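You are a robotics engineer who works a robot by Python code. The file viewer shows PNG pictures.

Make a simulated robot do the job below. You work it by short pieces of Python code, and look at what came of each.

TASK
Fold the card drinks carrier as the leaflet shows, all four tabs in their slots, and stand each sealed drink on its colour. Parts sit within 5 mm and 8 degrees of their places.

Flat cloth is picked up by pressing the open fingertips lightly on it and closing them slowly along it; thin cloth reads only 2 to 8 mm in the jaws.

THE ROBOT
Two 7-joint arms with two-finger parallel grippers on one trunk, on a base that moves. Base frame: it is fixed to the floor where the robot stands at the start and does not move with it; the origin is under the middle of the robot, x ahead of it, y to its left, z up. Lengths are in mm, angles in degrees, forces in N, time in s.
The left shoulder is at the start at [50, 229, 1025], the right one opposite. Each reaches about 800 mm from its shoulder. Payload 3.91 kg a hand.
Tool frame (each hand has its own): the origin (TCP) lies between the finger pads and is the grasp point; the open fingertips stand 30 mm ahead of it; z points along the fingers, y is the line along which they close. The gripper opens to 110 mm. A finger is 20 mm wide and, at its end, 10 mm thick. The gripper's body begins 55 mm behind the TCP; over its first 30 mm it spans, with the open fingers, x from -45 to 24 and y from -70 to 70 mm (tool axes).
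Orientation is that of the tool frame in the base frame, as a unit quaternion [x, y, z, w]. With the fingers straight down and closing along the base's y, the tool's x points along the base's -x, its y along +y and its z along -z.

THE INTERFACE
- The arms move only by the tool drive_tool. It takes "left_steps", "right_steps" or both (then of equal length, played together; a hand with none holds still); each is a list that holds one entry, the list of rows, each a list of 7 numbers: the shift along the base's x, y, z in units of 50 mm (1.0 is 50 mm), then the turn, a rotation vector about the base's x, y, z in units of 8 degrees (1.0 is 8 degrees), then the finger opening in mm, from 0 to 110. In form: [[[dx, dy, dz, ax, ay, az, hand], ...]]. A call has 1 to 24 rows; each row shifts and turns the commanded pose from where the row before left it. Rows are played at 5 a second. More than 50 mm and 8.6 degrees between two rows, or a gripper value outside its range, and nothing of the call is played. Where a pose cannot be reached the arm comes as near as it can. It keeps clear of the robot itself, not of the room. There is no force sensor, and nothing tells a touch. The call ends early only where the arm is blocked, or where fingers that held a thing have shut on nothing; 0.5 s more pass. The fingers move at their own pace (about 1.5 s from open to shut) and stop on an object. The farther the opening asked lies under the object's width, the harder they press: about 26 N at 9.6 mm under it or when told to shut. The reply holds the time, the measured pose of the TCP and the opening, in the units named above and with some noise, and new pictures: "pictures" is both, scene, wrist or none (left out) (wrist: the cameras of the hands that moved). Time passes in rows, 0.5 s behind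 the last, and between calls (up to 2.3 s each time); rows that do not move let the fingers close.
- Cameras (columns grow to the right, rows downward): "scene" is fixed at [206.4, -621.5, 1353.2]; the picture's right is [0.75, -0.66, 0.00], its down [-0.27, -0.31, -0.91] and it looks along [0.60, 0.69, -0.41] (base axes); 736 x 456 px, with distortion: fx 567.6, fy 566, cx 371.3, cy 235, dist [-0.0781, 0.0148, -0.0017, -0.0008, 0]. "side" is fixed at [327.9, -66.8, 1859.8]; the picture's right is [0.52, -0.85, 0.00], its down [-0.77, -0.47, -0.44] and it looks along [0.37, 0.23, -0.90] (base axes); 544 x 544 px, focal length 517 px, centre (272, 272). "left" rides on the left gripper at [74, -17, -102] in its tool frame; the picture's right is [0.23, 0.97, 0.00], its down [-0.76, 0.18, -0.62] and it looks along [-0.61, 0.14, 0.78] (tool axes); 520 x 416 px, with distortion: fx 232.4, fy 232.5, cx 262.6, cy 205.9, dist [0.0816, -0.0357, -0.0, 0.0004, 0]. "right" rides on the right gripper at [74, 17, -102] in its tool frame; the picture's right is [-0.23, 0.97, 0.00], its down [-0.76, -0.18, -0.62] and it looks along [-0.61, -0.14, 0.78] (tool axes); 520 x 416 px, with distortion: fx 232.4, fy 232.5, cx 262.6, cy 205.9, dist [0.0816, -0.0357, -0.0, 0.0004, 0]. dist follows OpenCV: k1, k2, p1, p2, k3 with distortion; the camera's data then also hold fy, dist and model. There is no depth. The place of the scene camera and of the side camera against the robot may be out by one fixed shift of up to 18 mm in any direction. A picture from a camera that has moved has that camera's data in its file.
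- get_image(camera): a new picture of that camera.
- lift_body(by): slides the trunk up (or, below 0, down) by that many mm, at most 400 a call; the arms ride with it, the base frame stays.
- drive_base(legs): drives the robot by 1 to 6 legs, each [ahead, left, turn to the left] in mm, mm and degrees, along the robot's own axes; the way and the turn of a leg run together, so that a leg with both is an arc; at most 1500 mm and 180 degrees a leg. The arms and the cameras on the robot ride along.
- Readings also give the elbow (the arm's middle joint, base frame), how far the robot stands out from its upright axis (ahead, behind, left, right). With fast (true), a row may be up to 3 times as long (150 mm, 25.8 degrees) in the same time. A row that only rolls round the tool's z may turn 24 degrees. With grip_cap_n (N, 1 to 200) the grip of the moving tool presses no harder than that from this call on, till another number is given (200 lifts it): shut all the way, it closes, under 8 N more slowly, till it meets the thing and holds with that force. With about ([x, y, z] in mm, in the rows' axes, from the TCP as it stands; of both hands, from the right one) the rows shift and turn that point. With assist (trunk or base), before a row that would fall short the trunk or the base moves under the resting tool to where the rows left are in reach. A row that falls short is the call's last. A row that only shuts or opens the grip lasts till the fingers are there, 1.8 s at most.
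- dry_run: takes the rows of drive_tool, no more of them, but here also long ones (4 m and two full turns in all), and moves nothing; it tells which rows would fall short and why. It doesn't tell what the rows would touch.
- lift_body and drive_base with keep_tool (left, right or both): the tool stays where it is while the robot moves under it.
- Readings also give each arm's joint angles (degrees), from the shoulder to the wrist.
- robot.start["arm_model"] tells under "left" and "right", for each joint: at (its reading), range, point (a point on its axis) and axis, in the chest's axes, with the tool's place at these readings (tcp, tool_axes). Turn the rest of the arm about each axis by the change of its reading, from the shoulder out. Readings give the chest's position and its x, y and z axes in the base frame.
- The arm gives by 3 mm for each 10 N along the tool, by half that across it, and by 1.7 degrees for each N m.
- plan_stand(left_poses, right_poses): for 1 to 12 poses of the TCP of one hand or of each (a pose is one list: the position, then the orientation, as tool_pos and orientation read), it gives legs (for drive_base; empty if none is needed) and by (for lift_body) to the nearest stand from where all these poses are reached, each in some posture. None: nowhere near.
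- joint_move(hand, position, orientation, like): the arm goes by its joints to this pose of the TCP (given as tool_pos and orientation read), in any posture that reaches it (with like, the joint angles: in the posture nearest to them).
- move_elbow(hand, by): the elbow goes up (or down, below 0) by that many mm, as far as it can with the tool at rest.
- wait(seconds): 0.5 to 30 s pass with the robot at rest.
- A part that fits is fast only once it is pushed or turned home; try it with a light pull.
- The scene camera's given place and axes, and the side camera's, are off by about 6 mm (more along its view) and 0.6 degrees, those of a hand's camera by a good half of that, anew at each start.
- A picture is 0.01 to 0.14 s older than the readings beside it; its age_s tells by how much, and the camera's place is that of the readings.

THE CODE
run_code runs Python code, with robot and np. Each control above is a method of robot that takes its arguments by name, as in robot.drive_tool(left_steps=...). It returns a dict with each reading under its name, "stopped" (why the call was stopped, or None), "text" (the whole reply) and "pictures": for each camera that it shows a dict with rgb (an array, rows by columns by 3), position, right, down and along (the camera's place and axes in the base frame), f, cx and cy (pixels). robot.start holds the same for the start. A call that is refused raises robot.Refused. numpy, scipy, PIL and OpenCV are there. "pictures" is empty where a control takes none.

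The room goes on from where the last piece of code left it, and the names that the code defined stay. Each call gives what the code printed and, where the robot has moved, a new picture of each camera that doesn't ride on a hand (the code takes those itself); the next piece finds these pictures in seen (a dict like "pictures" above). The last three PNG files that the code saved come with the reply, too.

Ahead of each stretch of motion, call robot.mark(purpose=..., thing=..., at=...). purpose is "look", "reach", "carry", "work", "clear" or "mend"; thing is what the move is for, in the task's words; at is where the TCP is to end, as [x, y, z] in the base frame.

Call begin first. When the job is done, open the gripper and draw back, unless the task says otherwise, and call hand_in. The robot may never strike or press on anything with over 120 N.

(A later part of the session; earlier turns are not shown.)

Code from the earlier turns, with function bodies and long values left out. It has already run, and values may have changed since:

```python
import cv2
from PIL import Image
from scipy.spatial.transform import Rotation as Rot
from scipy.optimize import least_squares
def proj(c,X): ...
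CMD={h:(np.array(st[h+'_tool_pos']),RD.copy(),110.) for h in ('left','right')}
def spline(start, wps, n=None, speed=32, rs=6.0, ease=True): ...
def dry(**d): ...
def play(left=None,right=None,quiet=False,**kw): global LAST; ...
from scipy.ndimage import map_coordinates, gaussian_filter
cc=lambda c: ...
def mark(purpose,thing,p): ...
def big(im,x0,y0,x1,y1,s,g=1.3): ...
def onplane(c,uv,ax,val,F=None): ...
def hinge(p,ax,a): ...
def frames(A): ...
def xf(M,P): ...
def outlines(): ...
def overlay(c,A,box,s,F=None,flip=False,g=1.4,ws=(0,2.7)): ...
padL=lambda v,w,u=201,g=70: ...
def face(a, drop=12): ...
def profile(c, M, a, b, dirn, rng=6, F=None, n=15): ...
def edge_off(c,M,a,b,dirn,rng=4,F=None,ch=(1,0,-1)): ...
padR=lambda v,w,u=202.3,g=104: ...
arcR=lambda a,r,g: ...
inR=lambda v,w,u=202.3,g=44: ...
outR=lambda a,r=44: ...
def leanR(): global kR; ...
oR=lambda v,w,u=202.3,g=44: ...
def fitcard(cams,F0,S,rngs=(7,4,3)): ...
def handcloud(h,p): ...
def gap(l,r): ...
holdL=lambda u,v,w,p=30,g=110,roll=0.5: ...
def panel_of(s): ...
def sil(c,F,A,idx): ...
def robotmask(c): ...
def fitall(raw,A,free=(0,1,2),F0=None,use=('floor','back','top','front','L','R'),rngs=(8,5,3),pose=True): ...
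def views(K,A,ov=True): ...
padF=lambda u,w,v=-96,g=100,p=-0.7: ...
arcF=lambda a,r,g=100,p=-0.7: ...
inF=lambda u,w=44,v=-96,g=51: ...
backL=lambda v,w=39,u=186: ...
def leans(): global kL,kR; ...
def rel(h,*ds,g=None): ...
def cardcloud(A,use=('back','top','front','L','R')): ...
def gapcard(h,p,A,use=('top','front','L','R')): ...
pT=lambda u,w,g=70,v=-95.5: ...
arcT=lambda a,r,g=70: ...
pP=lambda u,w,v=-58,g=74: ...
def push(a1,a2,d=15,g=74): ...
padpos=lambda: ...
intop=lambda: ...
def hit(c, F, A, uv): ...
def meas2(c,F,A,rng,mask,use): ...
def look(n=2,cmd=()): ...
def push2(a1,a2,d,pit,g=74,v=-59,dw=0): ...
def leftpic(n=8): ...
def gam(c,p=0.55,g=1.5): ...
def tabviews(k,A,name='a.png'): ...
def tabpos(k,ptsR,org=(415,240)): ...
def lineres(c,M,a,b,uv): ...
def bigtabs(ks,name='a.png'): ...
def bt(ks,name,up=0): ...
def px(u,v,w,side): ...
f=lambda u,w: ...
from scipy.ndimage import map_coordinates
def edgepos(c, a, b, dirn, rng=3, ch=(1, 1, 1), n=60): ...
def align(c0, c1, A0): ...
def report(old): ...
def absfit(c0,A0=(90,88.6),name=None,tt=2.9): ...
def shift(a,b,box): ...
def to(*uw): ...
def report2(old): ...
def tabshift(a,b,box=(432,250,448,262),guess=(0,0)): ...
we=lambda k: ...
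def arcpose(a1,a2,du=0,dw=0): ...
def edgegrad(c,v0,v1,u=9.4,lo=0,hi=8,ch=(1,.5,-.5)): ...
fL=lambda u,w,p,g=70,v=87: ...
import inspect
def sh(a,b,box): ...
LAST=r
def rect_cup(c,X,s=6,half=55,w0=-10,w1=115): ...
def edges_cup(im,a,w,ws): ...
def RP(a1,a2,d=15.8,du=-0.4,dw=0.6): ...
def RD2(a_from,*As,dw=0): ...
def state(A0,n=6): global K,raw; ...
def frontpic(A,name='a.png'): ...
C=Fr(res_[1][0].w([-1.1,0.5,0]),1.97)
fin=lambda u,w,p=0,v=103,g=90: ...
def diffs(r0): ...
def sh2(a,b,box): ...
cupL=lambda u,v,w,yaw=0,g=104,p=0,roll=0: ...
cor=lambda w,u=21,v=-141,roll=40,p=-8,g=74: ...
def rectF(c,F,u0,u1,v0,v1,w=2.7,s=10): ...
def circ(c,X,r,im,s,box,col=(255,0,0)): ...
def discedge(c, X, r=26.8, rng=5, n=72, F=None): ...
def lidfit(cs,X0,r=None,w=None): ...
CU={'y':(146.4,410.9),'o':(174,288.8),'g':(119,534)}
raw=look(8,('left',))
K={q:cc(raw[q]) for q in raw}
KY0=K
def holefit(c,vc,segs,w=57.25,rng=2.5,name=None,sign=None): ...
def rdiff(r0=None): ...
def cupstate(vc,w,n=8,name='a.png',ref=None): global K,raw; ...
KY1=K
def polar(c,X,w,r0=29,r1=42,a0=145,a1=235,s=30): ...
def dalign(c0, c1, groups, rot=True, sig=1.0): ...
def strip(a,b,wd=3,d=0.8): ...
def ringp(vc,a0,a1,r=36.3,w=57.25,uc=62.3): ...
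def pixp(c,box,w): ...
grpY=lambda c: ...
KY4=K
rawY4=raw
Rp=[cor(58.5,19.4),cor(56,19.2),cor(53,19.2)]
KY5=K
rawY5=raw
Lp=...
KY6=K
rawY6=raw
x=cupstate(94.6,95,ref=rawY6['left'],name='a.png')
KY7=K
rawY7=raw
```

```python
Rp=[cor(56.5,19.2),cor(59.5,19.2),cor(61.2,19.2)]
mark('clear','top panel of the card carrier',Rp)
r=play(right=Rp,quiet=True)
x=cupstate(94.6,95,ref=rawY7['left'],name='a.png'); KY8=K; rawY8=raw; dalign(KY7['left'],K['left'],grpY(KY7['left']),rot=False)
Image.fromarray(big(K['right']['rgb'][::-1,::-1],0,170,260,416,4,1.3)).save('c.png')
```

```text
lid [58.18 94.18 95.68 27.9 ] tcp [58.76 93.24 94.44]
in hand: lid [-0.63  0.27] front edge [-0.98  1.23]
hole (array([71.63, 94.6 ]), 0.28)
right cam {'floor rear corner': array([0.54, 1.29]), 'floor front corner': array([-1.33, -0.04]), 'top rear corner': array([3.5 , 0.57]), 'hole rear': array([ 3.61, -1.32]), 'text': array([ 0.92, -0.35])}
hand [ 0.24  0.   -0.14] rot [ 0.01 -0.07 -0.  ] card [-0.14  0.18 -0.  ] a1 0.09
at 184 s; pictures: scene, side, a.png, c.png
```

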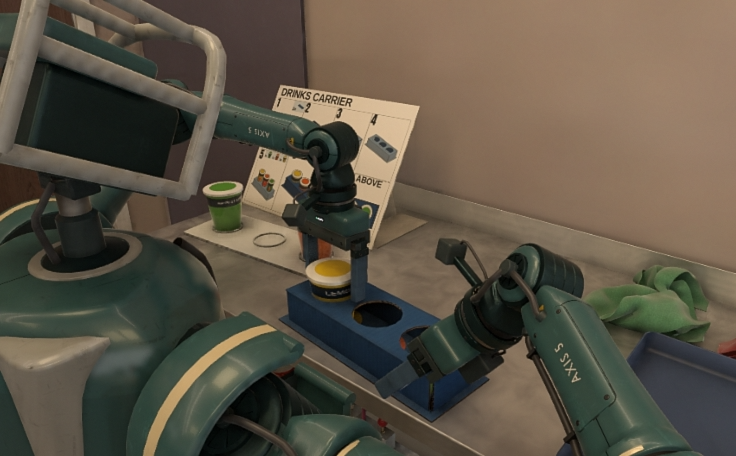

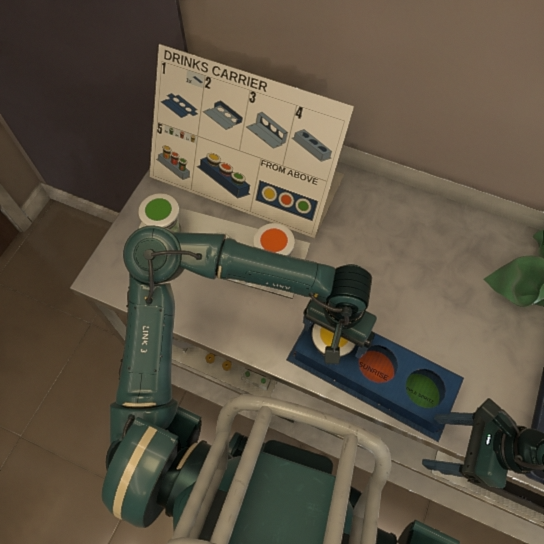

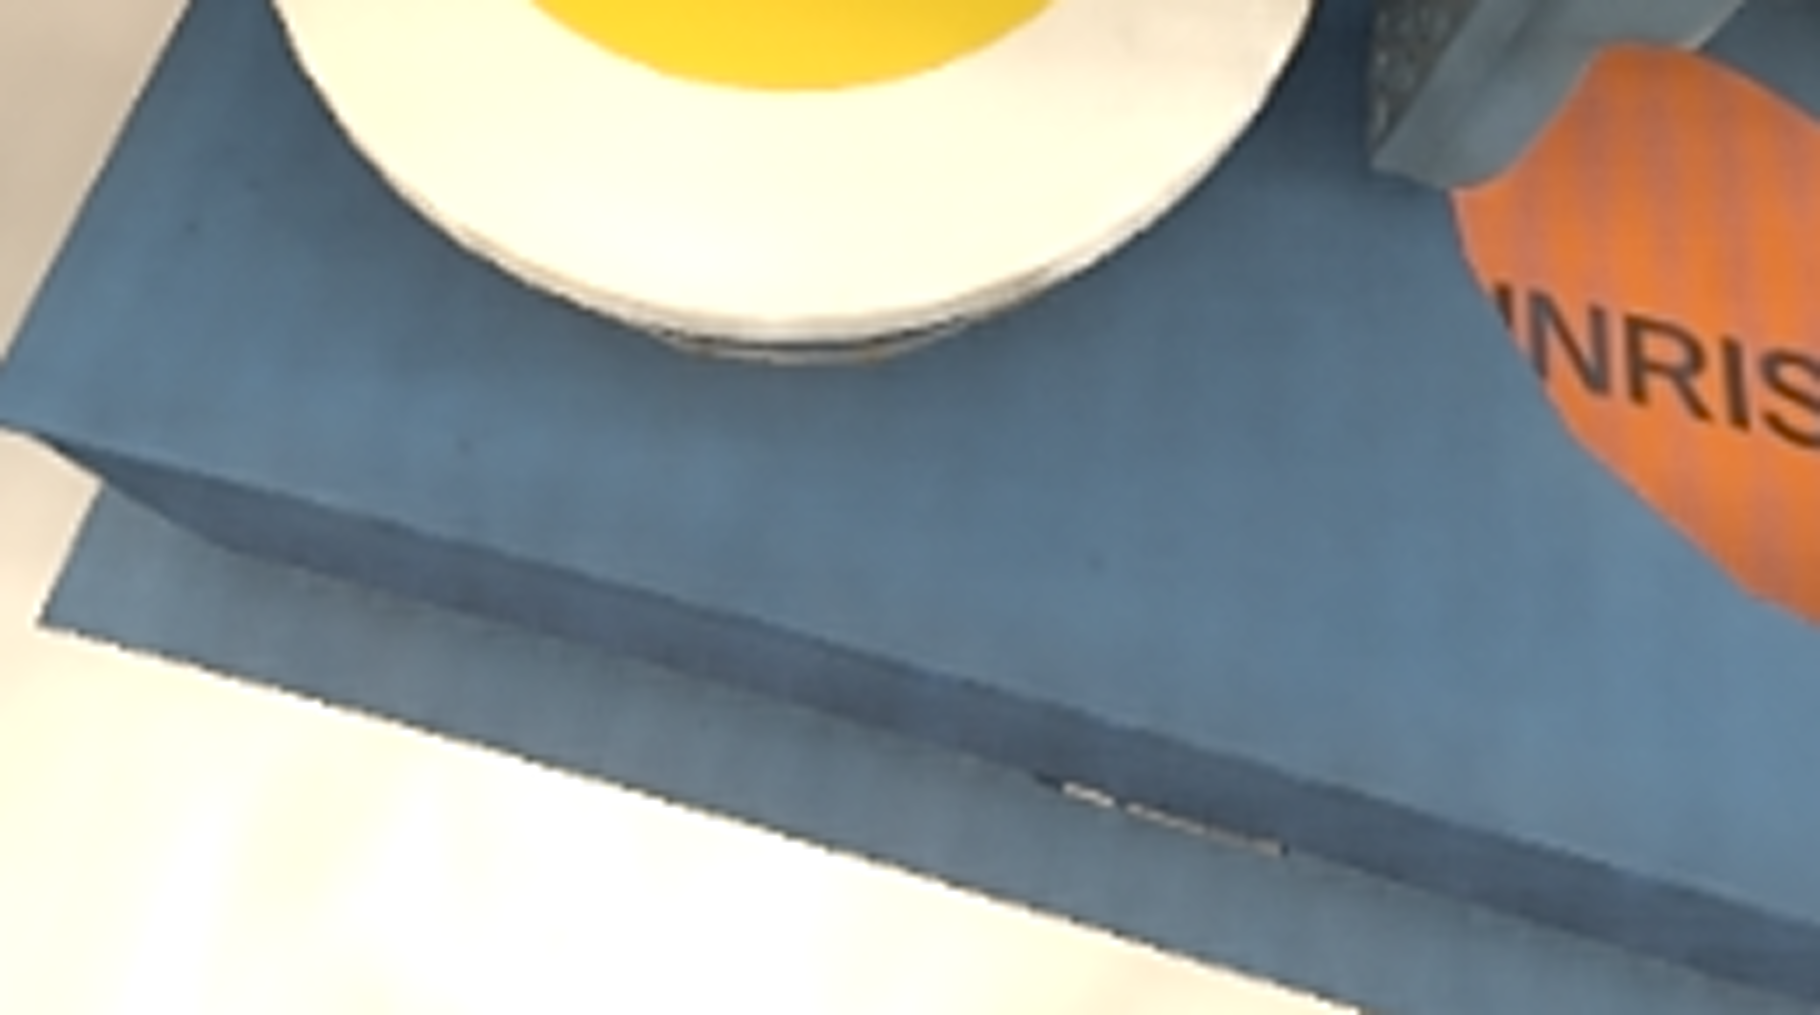

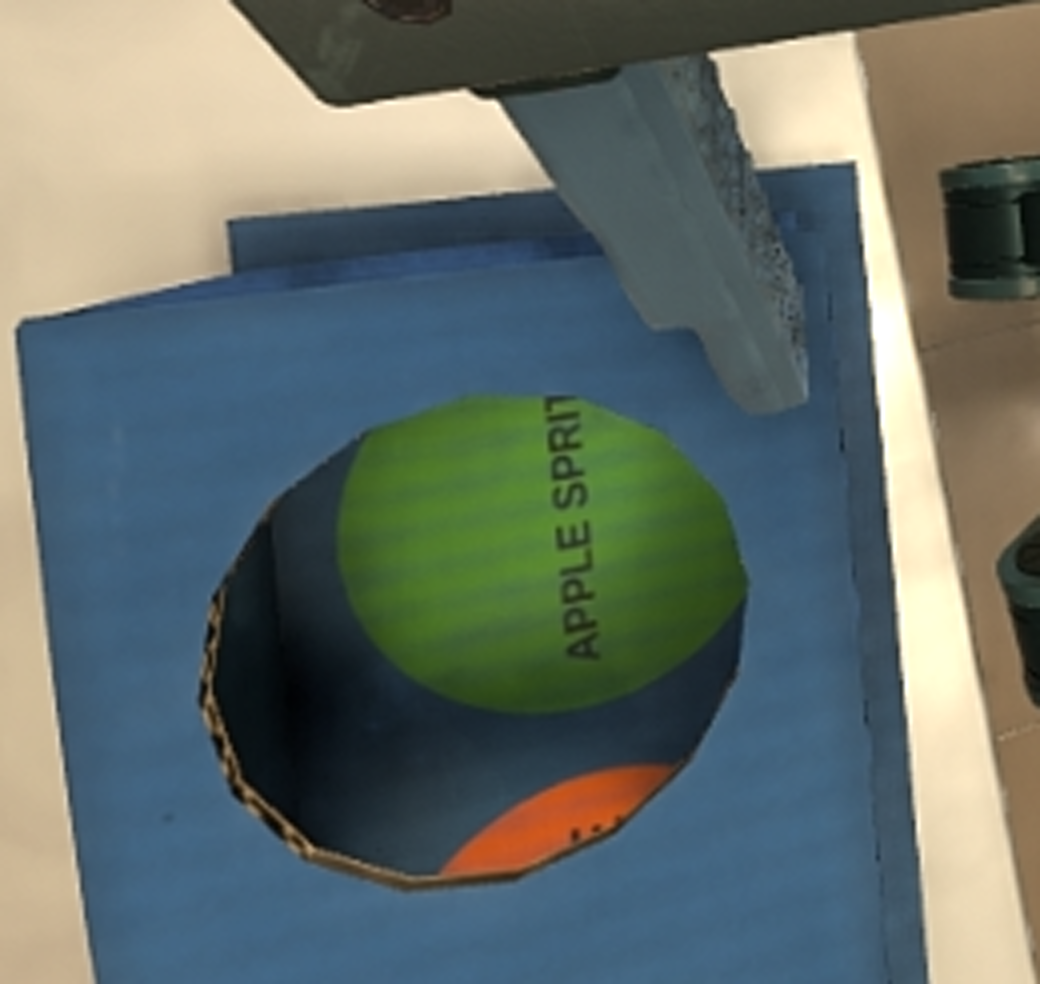

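```python
X=CU['o']
Lp=[cupL(59.25,93.7,102,0,98,-1.9),cupL(59.4,93.9,117,0,98,-1.5),cupL(60,95,133,0,98,-1)]
Lp+=spline(Lp[-1],[cupL(80,128,152,0,102),cupL(160,265,152,0,102),cupL(*X,133,0,102),cupL(*X,99,0,102)],n=12); Lp[-1]=cupL(*X,99,0,96)
for p in Lp: print(np.round(C.l(p[0])),end='')
Lc=[cupL(*X,w,0,0) for w in (103,112,128)]
Lc+=spline(Lc[-1],[cupL(172,262,165,-4,0),cupL(160,110,178,-22,0),cupL(100,12,174,-36,0),cupL(61,-1.2,161,-40,0)],n=15)
print([(gap(p[:2]+(82,),CMD['right']),round(np.linalg.norm(C.l(p[0])[:2]-[59,94])),round(C.l(p[0])[2])) for p in Lc+[cupL(60,-1,95,-40)]])
r=dry(left=Lp[::2]+Lc[::2]+[cupL(60,-1,95,-40)]); assert 'every row' in r['text']
mark('reach','orange drink',Lp)
r=play(left=Lp,quiet=True)
kG=cc(look(3,('left',))['left']); xo,_=lidfit([kG],(*X,101),r=27.9); print(xo,C.l(kG['tp'][0]))
assert np.linalg.norm(xo[:2]-C.l(kG['tp'][0])[:2])<2
r=play(left=[cupL(*X,99,0,0)],grip_cap_n=15,quiet=True); print(LAST['left_grip_width'])
assert 76<LAST['left_grip_width']<86
mark('carry','orange drink',[cupL(60,-1,95)])
r=play(left=Lc)
raw=look(8,('left',)); K={q:cc(raw[q]) for q in raw}; rawO0=raw; KO0=K
x,_=lidfit([K['left']],(61,-1,162),r=27.9); print('lid',x,'tcp',C.l(K['left']['tp'][0])); rdiff(rawY8)
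Image.fromarray(overlay(K['left'],[90.3,89.8,90,90,90],(0,130,520,416),2.6,flip=True)).save('a.png')
```

```text
[ 59.  94. 102.][ 59.  94. 117.][ 60.  95. 133.][ 66. 105. 141.][ 75. 120. 150.][ 86. 138. 152.][ 98. 159. 152.][112. 183. 152.][127. 208. 152.][141. 233. 152.][154. 255. 152.][167. 277. 148.][174. 289. 132.][174. 289. 115.][174. 289.  99.][(360, 226, 103), (360, 226, 112), (360, 226, 128), (353, 220, 142), (343, 210, 159), (328, 197, 166), (308, 179, 170), (283, 158, 173), (254, 136, 176), (225, 117, 177), (197, 104, 178), (170, 95, 178), (140, 89, 177), (111, 88, 176), (86, 91, 175), (68, 92, 172), (52, 94, 166), (42, 95, 161), (46, 95, 95)]
every row is in reach
[173.77 289.35 100.38  27.9 ] [173.41 288.55  98.99]
82.1
left tcp [ 62.95  -0.06 159.55] err [ 1.95  1.14 -1.45] rot [-0.51 -0.05  0.11] grip 82.3 q [ 121.    5.  -92.   86.  -59.   92. -144.]
right tcp [ -20.08 -156.6    92.75] err [ 0.12 -0.23 -2.32] rot [-0.25  0.24  0.06] grip 73.7 q [ 124.   85. -108.  133.  -46.   73.  -41.]
t 193.4 stopped None chest [282.0, -73.1, 1023.0]
lid [ 62.48  -0.75 161.01  27.9 ] tcp [ 62.06  -0.48 160.03]
right cam {'floor rear corner': array([-0.09,  0.17]), 'floor front corner': array([-0.29,  0.13]), 'top rear corner': array([-0.09,  0.23]), 'hole rear': array([-0.02,  0.16]), 'text': array([-0.17,  0.1 ])}
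at 193 s; pictures: scene, side, a.png
```

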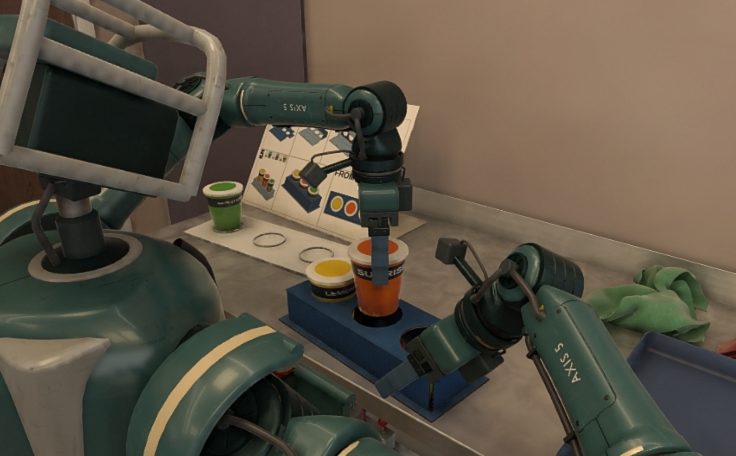

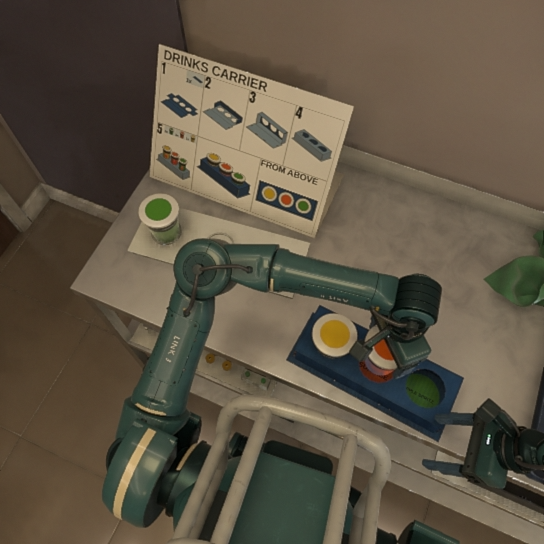

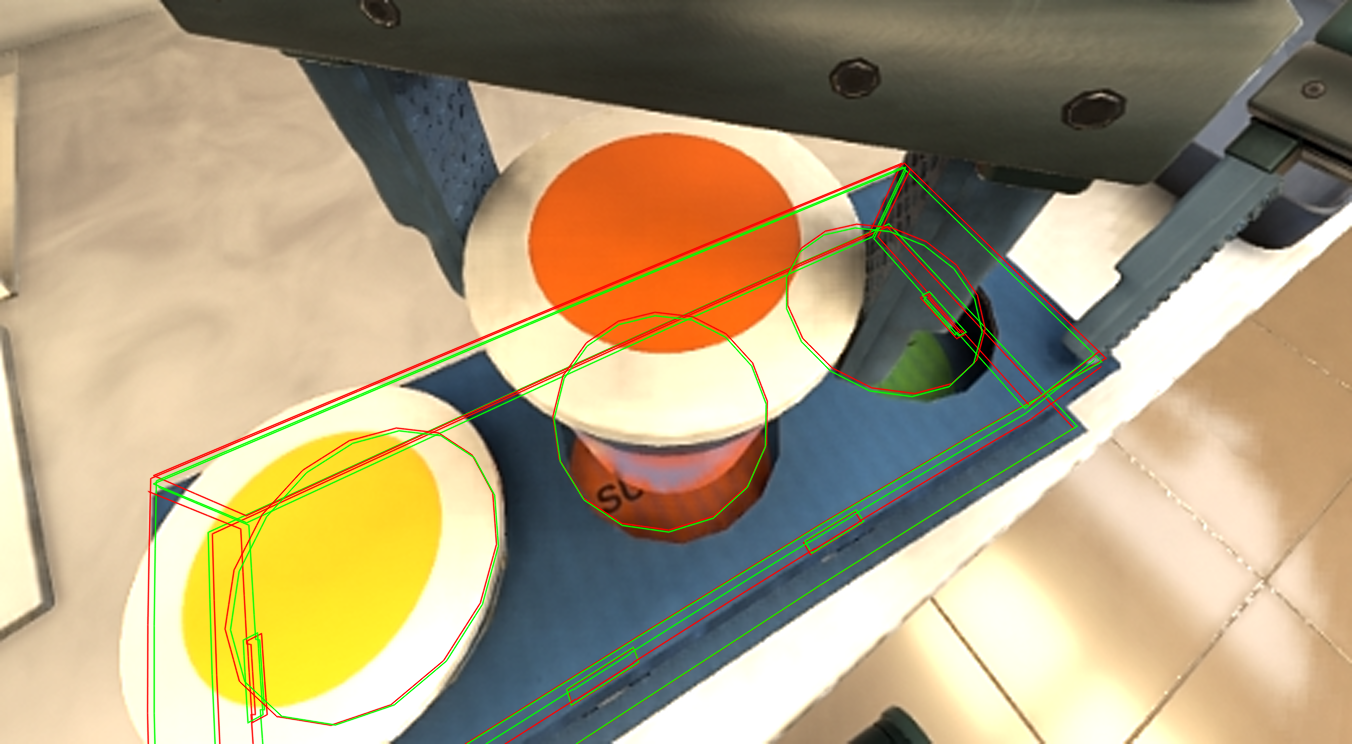

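```python
src=inspect.getsource(holefit).replace('x=np.array([64.1,vc])','x=np.array([u0,vc])').replace('name=None,sign=None','u0=60').replace('range(2)','range(3)'); exec(src)
h=holefit(K['left'],-1,range(3,10)); print('hole',h,'lid',x,'yellow',lidfit([K['left']],(58,94,96),r=27.9))
k=K['left']; print('cam',C.l(k['position']),'tool z',C.R.T@k['tp'][1][:,2])
zz=C.R.T@k['tp'][1][:,2]
J=np.ascontiguousarray(big(k['rgb'][::-1,::-1],200,255,310,360,10,1.2)); circ(k,x[:3]+zz*93.5,28,J,10,np.array([200,255]),(0,255,0)); circ(k,[*h[0],57.25],36.2,J,10,np.array([200,255]),(255,255,0))
k=KY0['left']; zz=C.R.T@k['tp'][1][:,2]
I=np.ascontiguousarray(big(k['rgb'][::-1,::-1],200,255,310,360,10,1.2)); circ(k,np.array([64.02,95.19,164.54])+zz*93.5,28,I,10,np.array([200,255]),(0,0,255))
Image.fromarray(np.hstack([J,I])).save('o.png')
```

```text
hole (array([59.26, -1.68]), 0.1) lid [ 62.48  -0.75 161.01  27.9 ] yellow (array([57.42, 93.28, 95.19, 27.9 ]), 0.18)
cam [ -5.    32.85 262.09] tool z [ 0.   -0.01 -1.  ]
at 193 s; pictures: none, as the robot has not moved
```

View /workdir/runs/start0/o.png

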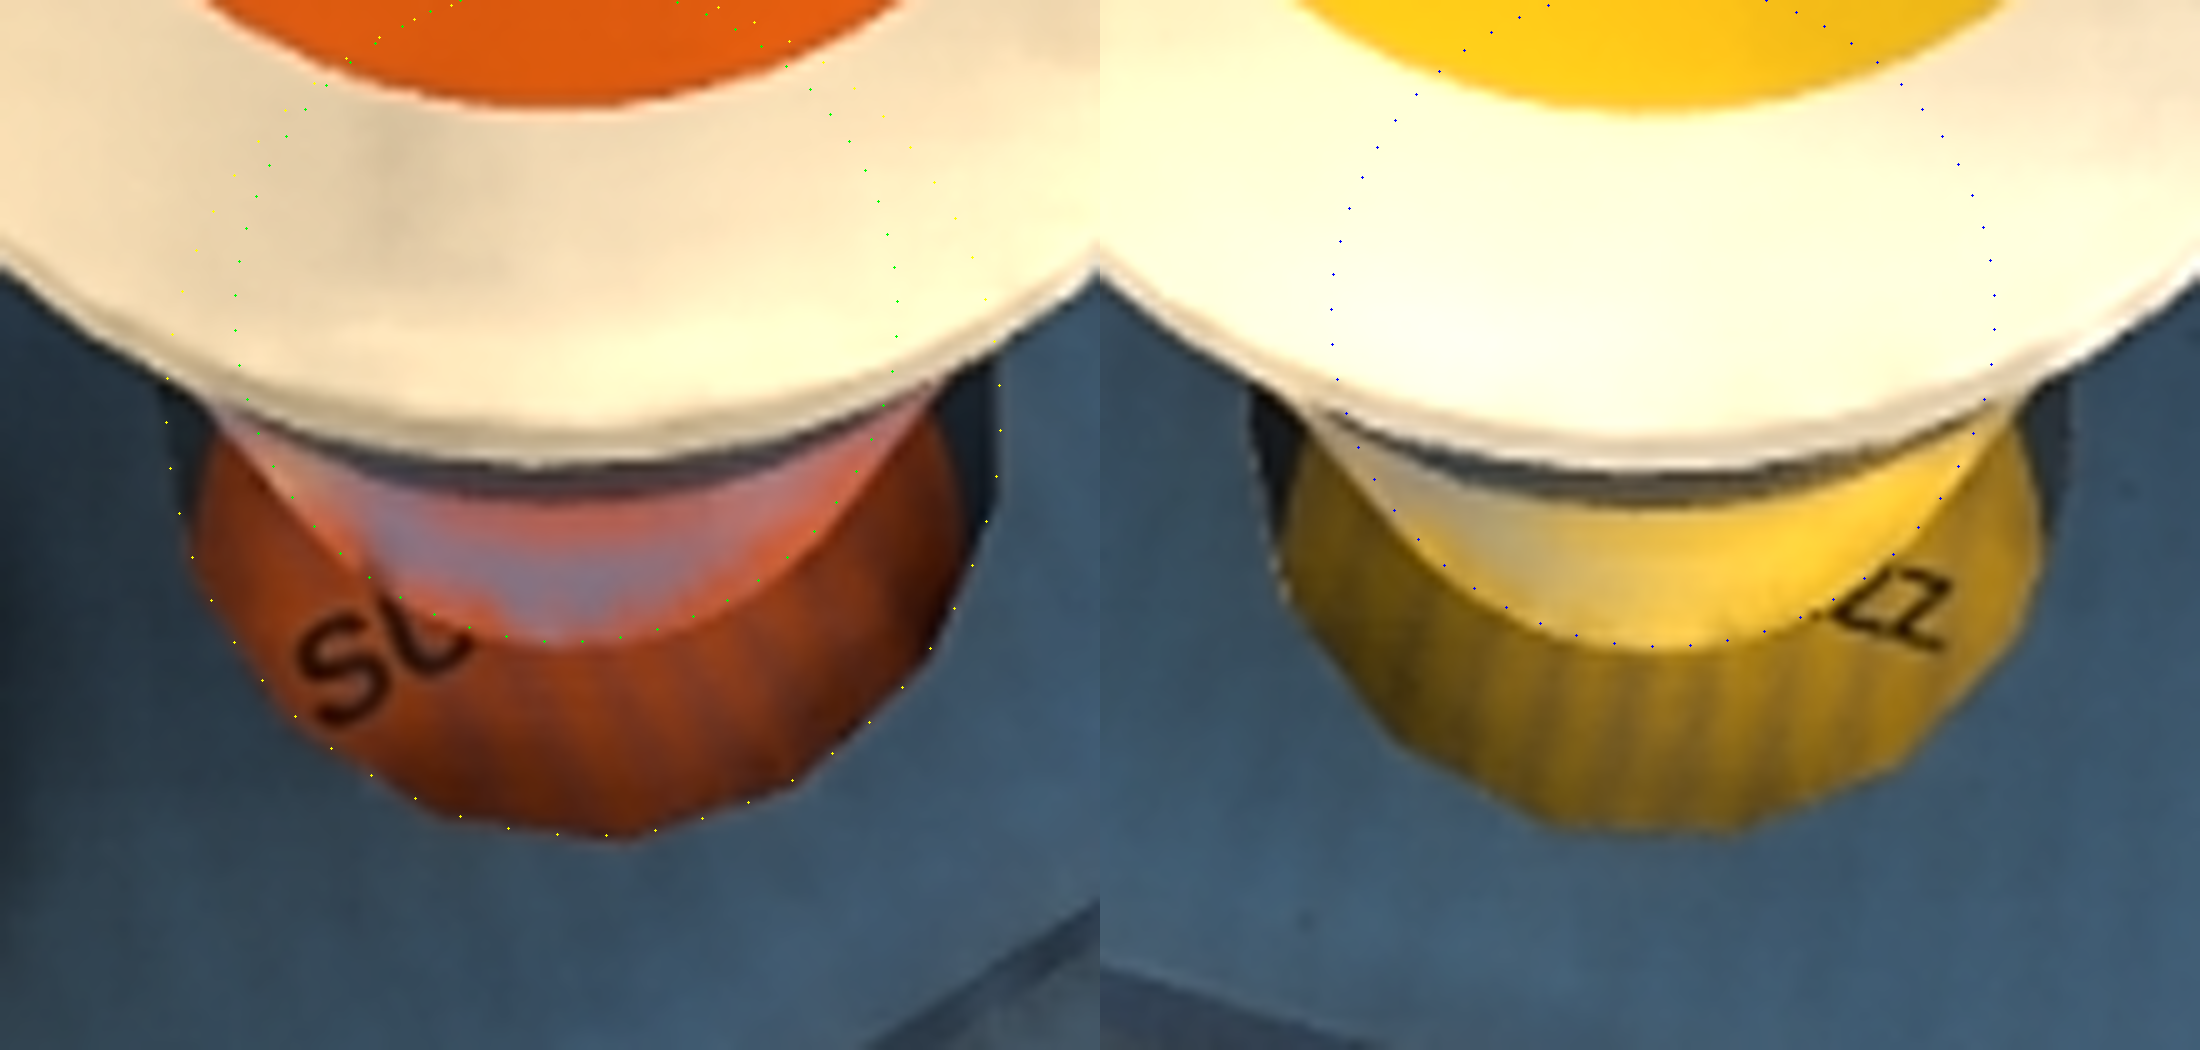

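```python
Lp=spline(CMD['left'],[cupL(58,-2.1,135,-40,0,-0.5,0.3),cupL(57.4,-2.1,98,-40,0,-0.9,0.4)],n=7)
r=play(left=Lp)
def cupstate2(vc,ref,name,segs=None):
    global raw,K
    raw=look(8,('left',)); K={q:cc(raw[q]) for q in raw}
    x,_=lidfit([K['left']],(59,vc,C.l(CMD['left'][0])[2]+1),r=27.9); zz=C.R.T@K['left']['tp'][1][:,2]; print('lid',x,'tcp',C.l(K['left']['tp'][0]),'z',np.degrees(zz[:2]))
    print('in hand: lid',sh(ref,raw['left'],(195,175,315,272)))
    X=x[:3]+zz*(x[2]-57.25); P=polar(K['left'],X,57.25,a0=105,a1=195)
    Image.fromarray(np.vstack([big(gam(K['left'],0.7,1.2)['rgb'][::-1,::-1],130,250,430,416,5,1.0),P])).save(name); return x
x=cupstate2(-2,rawO0['left'],'a.png'); rdiff(rawY8); KO1=K; rawO1=raw
print('yellow',lidfit([K['left']],(58,94,96),r=27.9))
```

```text
left tcp [57.53 -3.47 97.55] err [ 0.13 -1.37 -0.45] rot [-0.15 -0.26  0.22] grip 82.3 q [ 116.    5.  -96.   92.  -64.   87. -140.]
right tcp [ -20.08 -156.6    92.75] err [ 0.12 -0.23 -2.32] rot [-0.25  0.24  0.06] grip 73.7 q [ 124.   85. -108.  133.  -46.   73.  -41.]
t 195.2 stopped None chest [281.9, -73.2, 1023.0]
lid [58.04 -2.56 98.11 27.9 ] tcp [57.39 -2.21 97.66] z [-0.73  0.21]
in hand: lid [-0.09  0.23]
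right cam {'floor rear corner': array([ 5.52, -1.24]), 'floor front corner': array([3.01, 0.38]), 'top rear corner': array([ 7.37, -1.93]), 'hole rear': array([ 5.79, -1.92]), 'text': array([ 3.62, -0.99])}
yellow (array([57.63, 93.33, 95.04, 27.9 ]), 0.24)
at 195 s; pictures: scene, side, a.png
```

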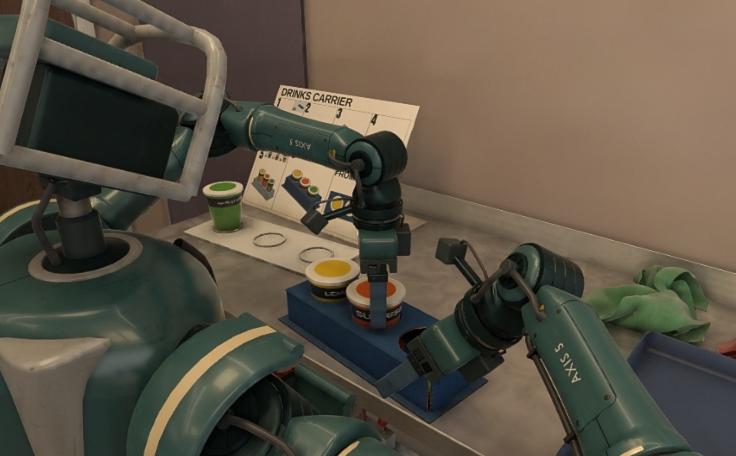

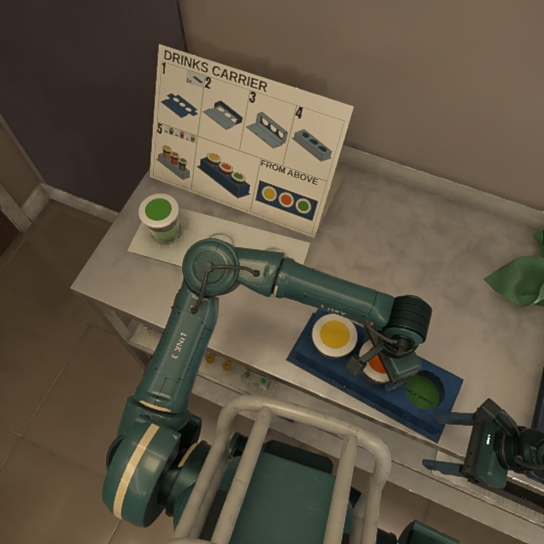

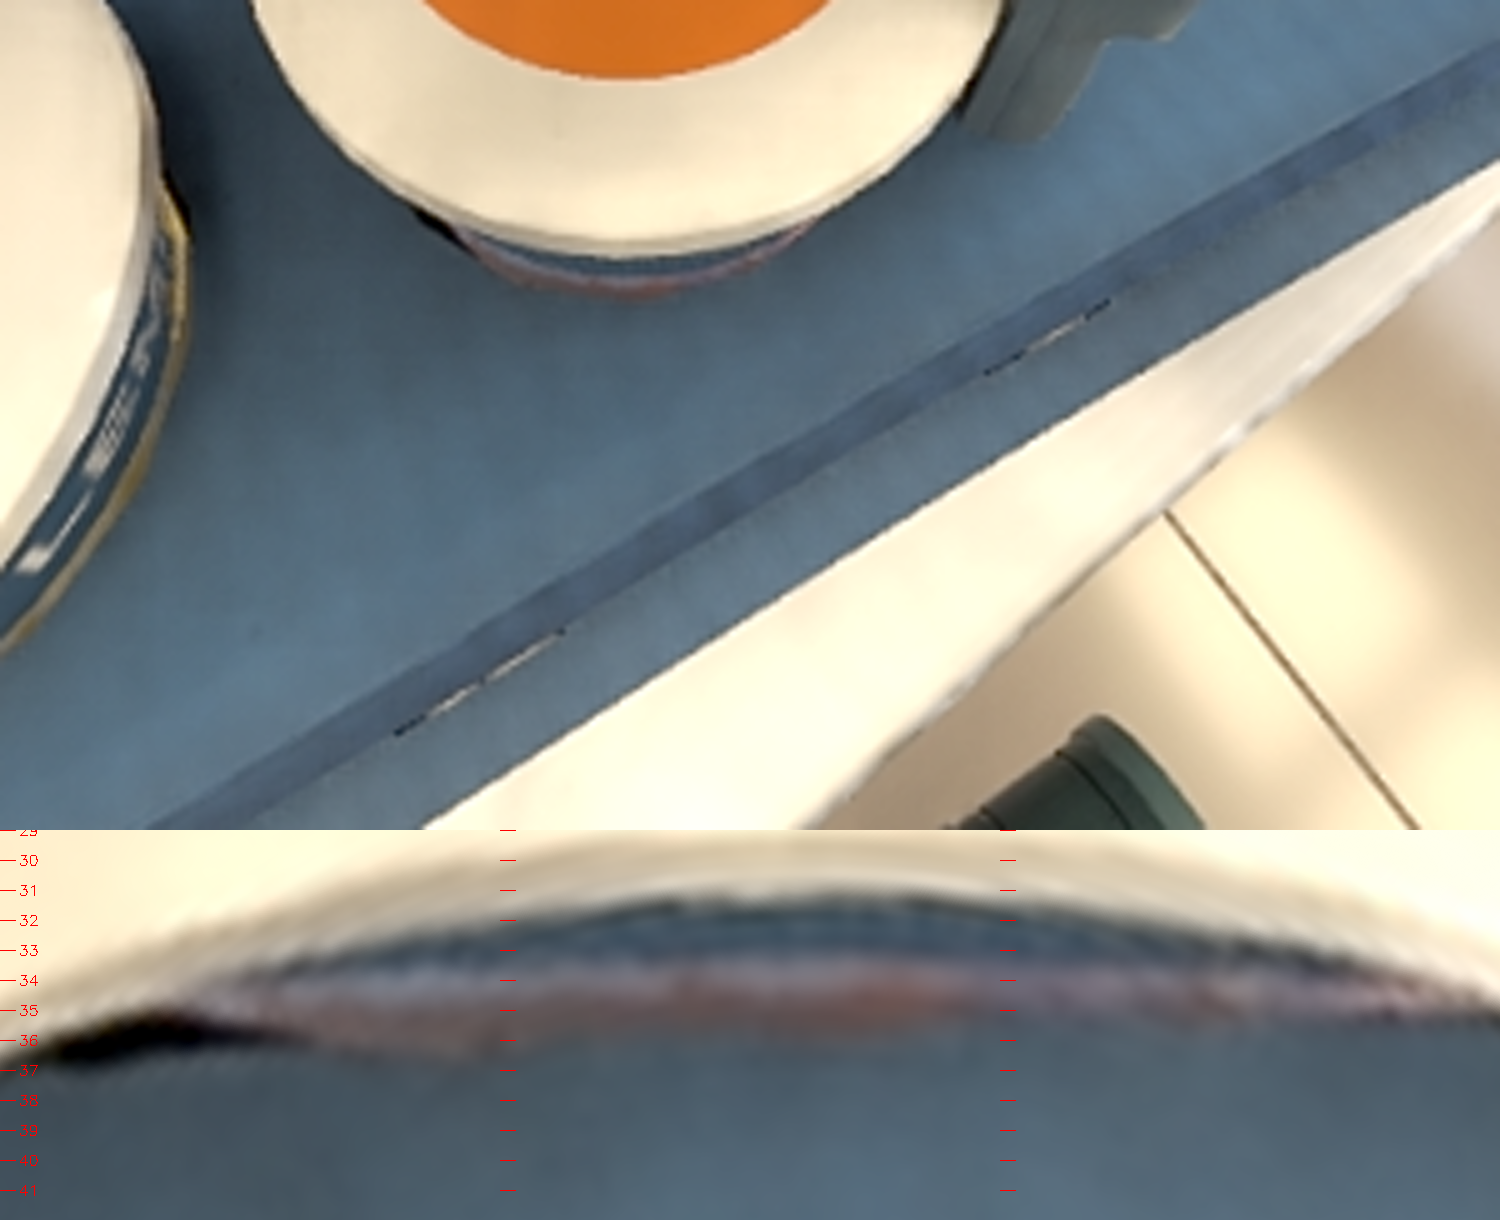

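```python
def ralign(c0,c1):
    f=lambda c:(lambda g:g-gaussian_filter(g,(4,4,0)))(gaussian_filter(gam(c)['rgb'],(1.5,1.5,0))); g0,g1=f(c0),f(c1)
    smp=lambda g,uv: np.stack([map_coordinates(g[...,i],[uv[:,1],uv[:,0]],order=1,mode='nearest') for i in range(3)],1)
    def pts(polys,w,line=True):
        m=np.zeros((416,520),np.uint8)
        for P in polys:
            P=np.round(np.array(P)/4+[0,170]).astype(np.int32); cv2.polylines(m,[P],False,1,7) if line else cv2.fillPoly(m,[P],1)
        y,x=np.nonzero(m[::-1,::-1]); return onplane(c0,np.c_[x,y].astype(float),2,w)
    T=pts([[(90,310),(22,325),(95,960)],[(330,465),(265,520),(215,595),(200,690),(230,785),(305,850),(410,885)],[(690,750),(735,680),(745,630)]],57.2)
    Fl=np.r_[pts([[(230,255),(230,220),(530,192)],[(790,168),(855,162),(925,960)],[(345,500),(345,590),(400,670),(500,712),(620,705),(700,660)]],2.7),pts([[(540,420),(610,420),(610,670),(560,670)]],2.7,False)]
    Rm=np.r_[pts([[(865,60),(1030,940)]],0),pts([[(920,120),(1035,120),(1035,760),(1000,700)]],-500,False)]
    ref=smp(g0,proj(c0,C.w(np.r_[T,Fl,Rm])))
    def res(x):
        c=dict(c0); c['position']=c0['position']+C.R@x[7:10]
        P=np.r_[xf(hinge([113,0,1.35],[0,-1,0],x[6]),T),Fl]; o=np.array([60,-95,0]); P=(P-o)@Rot.from_rotvec(np.radians(x[3:6])).as_matrix().T+o+x[:3]
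        return np.r_[(smp(g1,proj(c,C.w(np.r_[P,Rm])))-ref).ravel(),x[7:10]*20]
    best=min((least_squares(res,np.r_[d,np.zeros(9)]+.01,loss='soft_l1',f_scale=3,x_scale=[1,1,1,.3,.3,.3,.5,1,1,1]) for d in (0,-2.5)),key=lambda s:s.cost); x=best.x
    print('card at green',x[:3],'rot',x[3:6],'a1',round(x[6],2),'cam',x[7:]); return x
ralign(KY8['right'],KO0['right']); ralign(KY8['right'],K['right']); ralign(KY8['right'],KY4['right'])
Image.fromarray(np.hstack([big(q['right']['rgb'][::-1,::-1],0,170,260,416,3.5,1.3) for q in (KY8,K)])).save('c2.png')
```

```text
card at green [-0.02 -0.   -0.  ] rot [0.02 0.01 0.01] a1 0.04 cam [-0.15 -0.09  0.07]
card at green [-2.65 -0.11 -0.14] rot [ 0.11  0.   -0.46] a1 0.13 cam [ 0.02 -0.   -0.01]
card at green [ 0.16  0.42 -0.01] rot [0.03 0.28 0.04] a1 -1.23 cam [ 1.11 -0.19 -0.27]
at 195 s; pictures: c2.png
```

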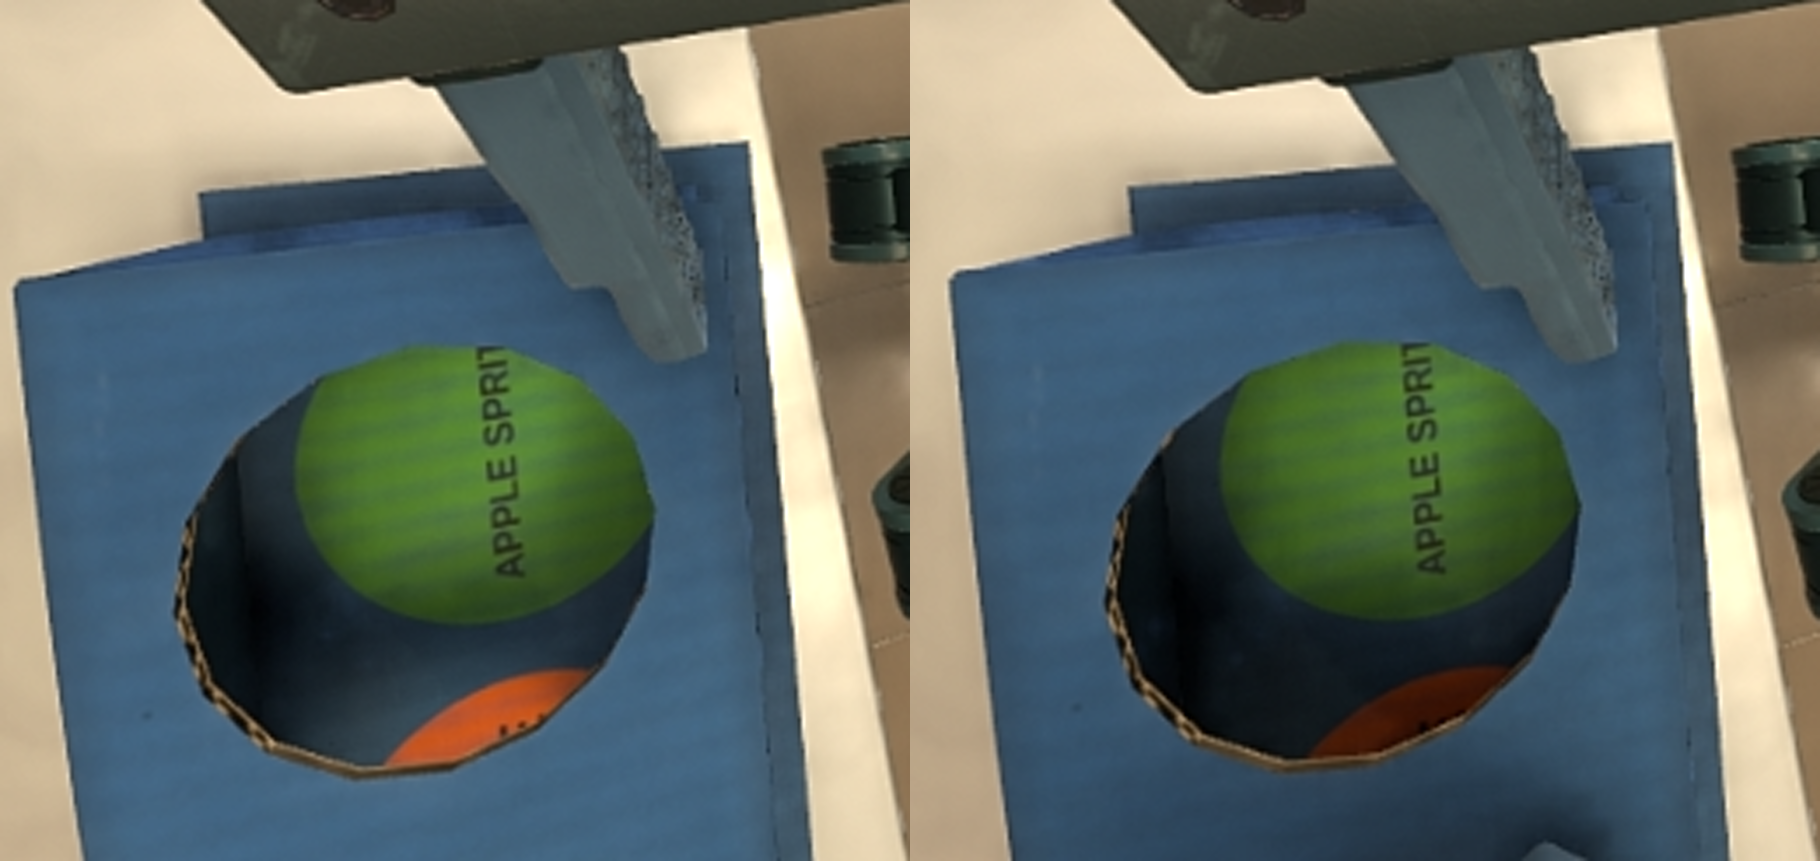

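```python
Lp=[cupL(57.2,-1.3,97.2,-40,0,-0.9,0.4),cupL(57.15,-1.2,95.8,-40,0,-0.9,0.4),cupL(57.15,-1.2,94.3,-40,0,-0.9,0.4)]
r=play(left=Lp)
x=cupstate2(-2,rawO1['left'],'a.png'); ralign(KY8['right'],K['right']); KO2=K; rawO2=raw
mark('clear','orange drink',[cupL(57.15,-1.2,135)])
r=play(left=[cupL(57.15,-1.2,94.3,-40,94,-0.9,0.4)])
x=cupstate2(-2,rawO1['left'],'b.png'); ralign(KY8['right'],K['right']); KO3=K; rawO3=raw
print('yellow',lidfit([K['left']],(58,94,96),r=27.9))
```

```text
left tcp [57.07 -2.26 93.55] err [-0.08 -1.06 -0.75] rot [-0.15 -0.26  0.22] grip 82.3 q [ 116.    6.  -96.   92.  -64.   86. -140.]
right tcp [ -20.18 -156.59   92.75] err [ 0.02 -0.22 -2.32] rot [-0.25  0.24  0.06] grip 73.7 q [ 124.   85. -108.  133.  -46.   73.  -41.]
t 196.0 stopped None chest [281.9, -73.2, 1023.0]
lid [57.71 -1.69 94.39 27.9 ] tcp [57.08 -1.36 93.9 ] z [-0.69  0.2 ]
in hand: lid [-0.05  0.04]
card at green [-3.37 -0.15 -0.06] rot [ 0.14  0.04 -0.62] a1 0.15 cam [ 0.03 -0.    0.08]
left tcp [57.07 -2.36 93.65] err [-0.08 -1.16 -0.65] rot [-0.3  -0.32  0.22] grip 94.0 q [ 116.    5.  -96.   92.  -64.   86. -140.]
right tcp [ -20.18 -156.59   92.75] err [ 0.02 -0.22 -2.32] rot [-0.25  0.24  0.06] grip 73.7 q [ 124.   85. -108.  133.  -46.   73.  -41.]
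t 196.6 stopped None chest [281.8, -73.2, 1023.0]
lid [57.01 -1.48 94.5  27.9 ] tcp [57.08 -1.39 93.95] z [-0.68  0.19]
in hand: lid [0.19 0.78]
card at green [-3.34 -0.17 -0.01] rot [ 0.15  0.03 -0.61] a1 0.15 cam [ 0.01 -0.01  0.12]
yellow (array([57.59, 93.54, 94.61, 27.9 ]), 0.29)
at 197 s; pictures: scene, side, a.png, b.png
```

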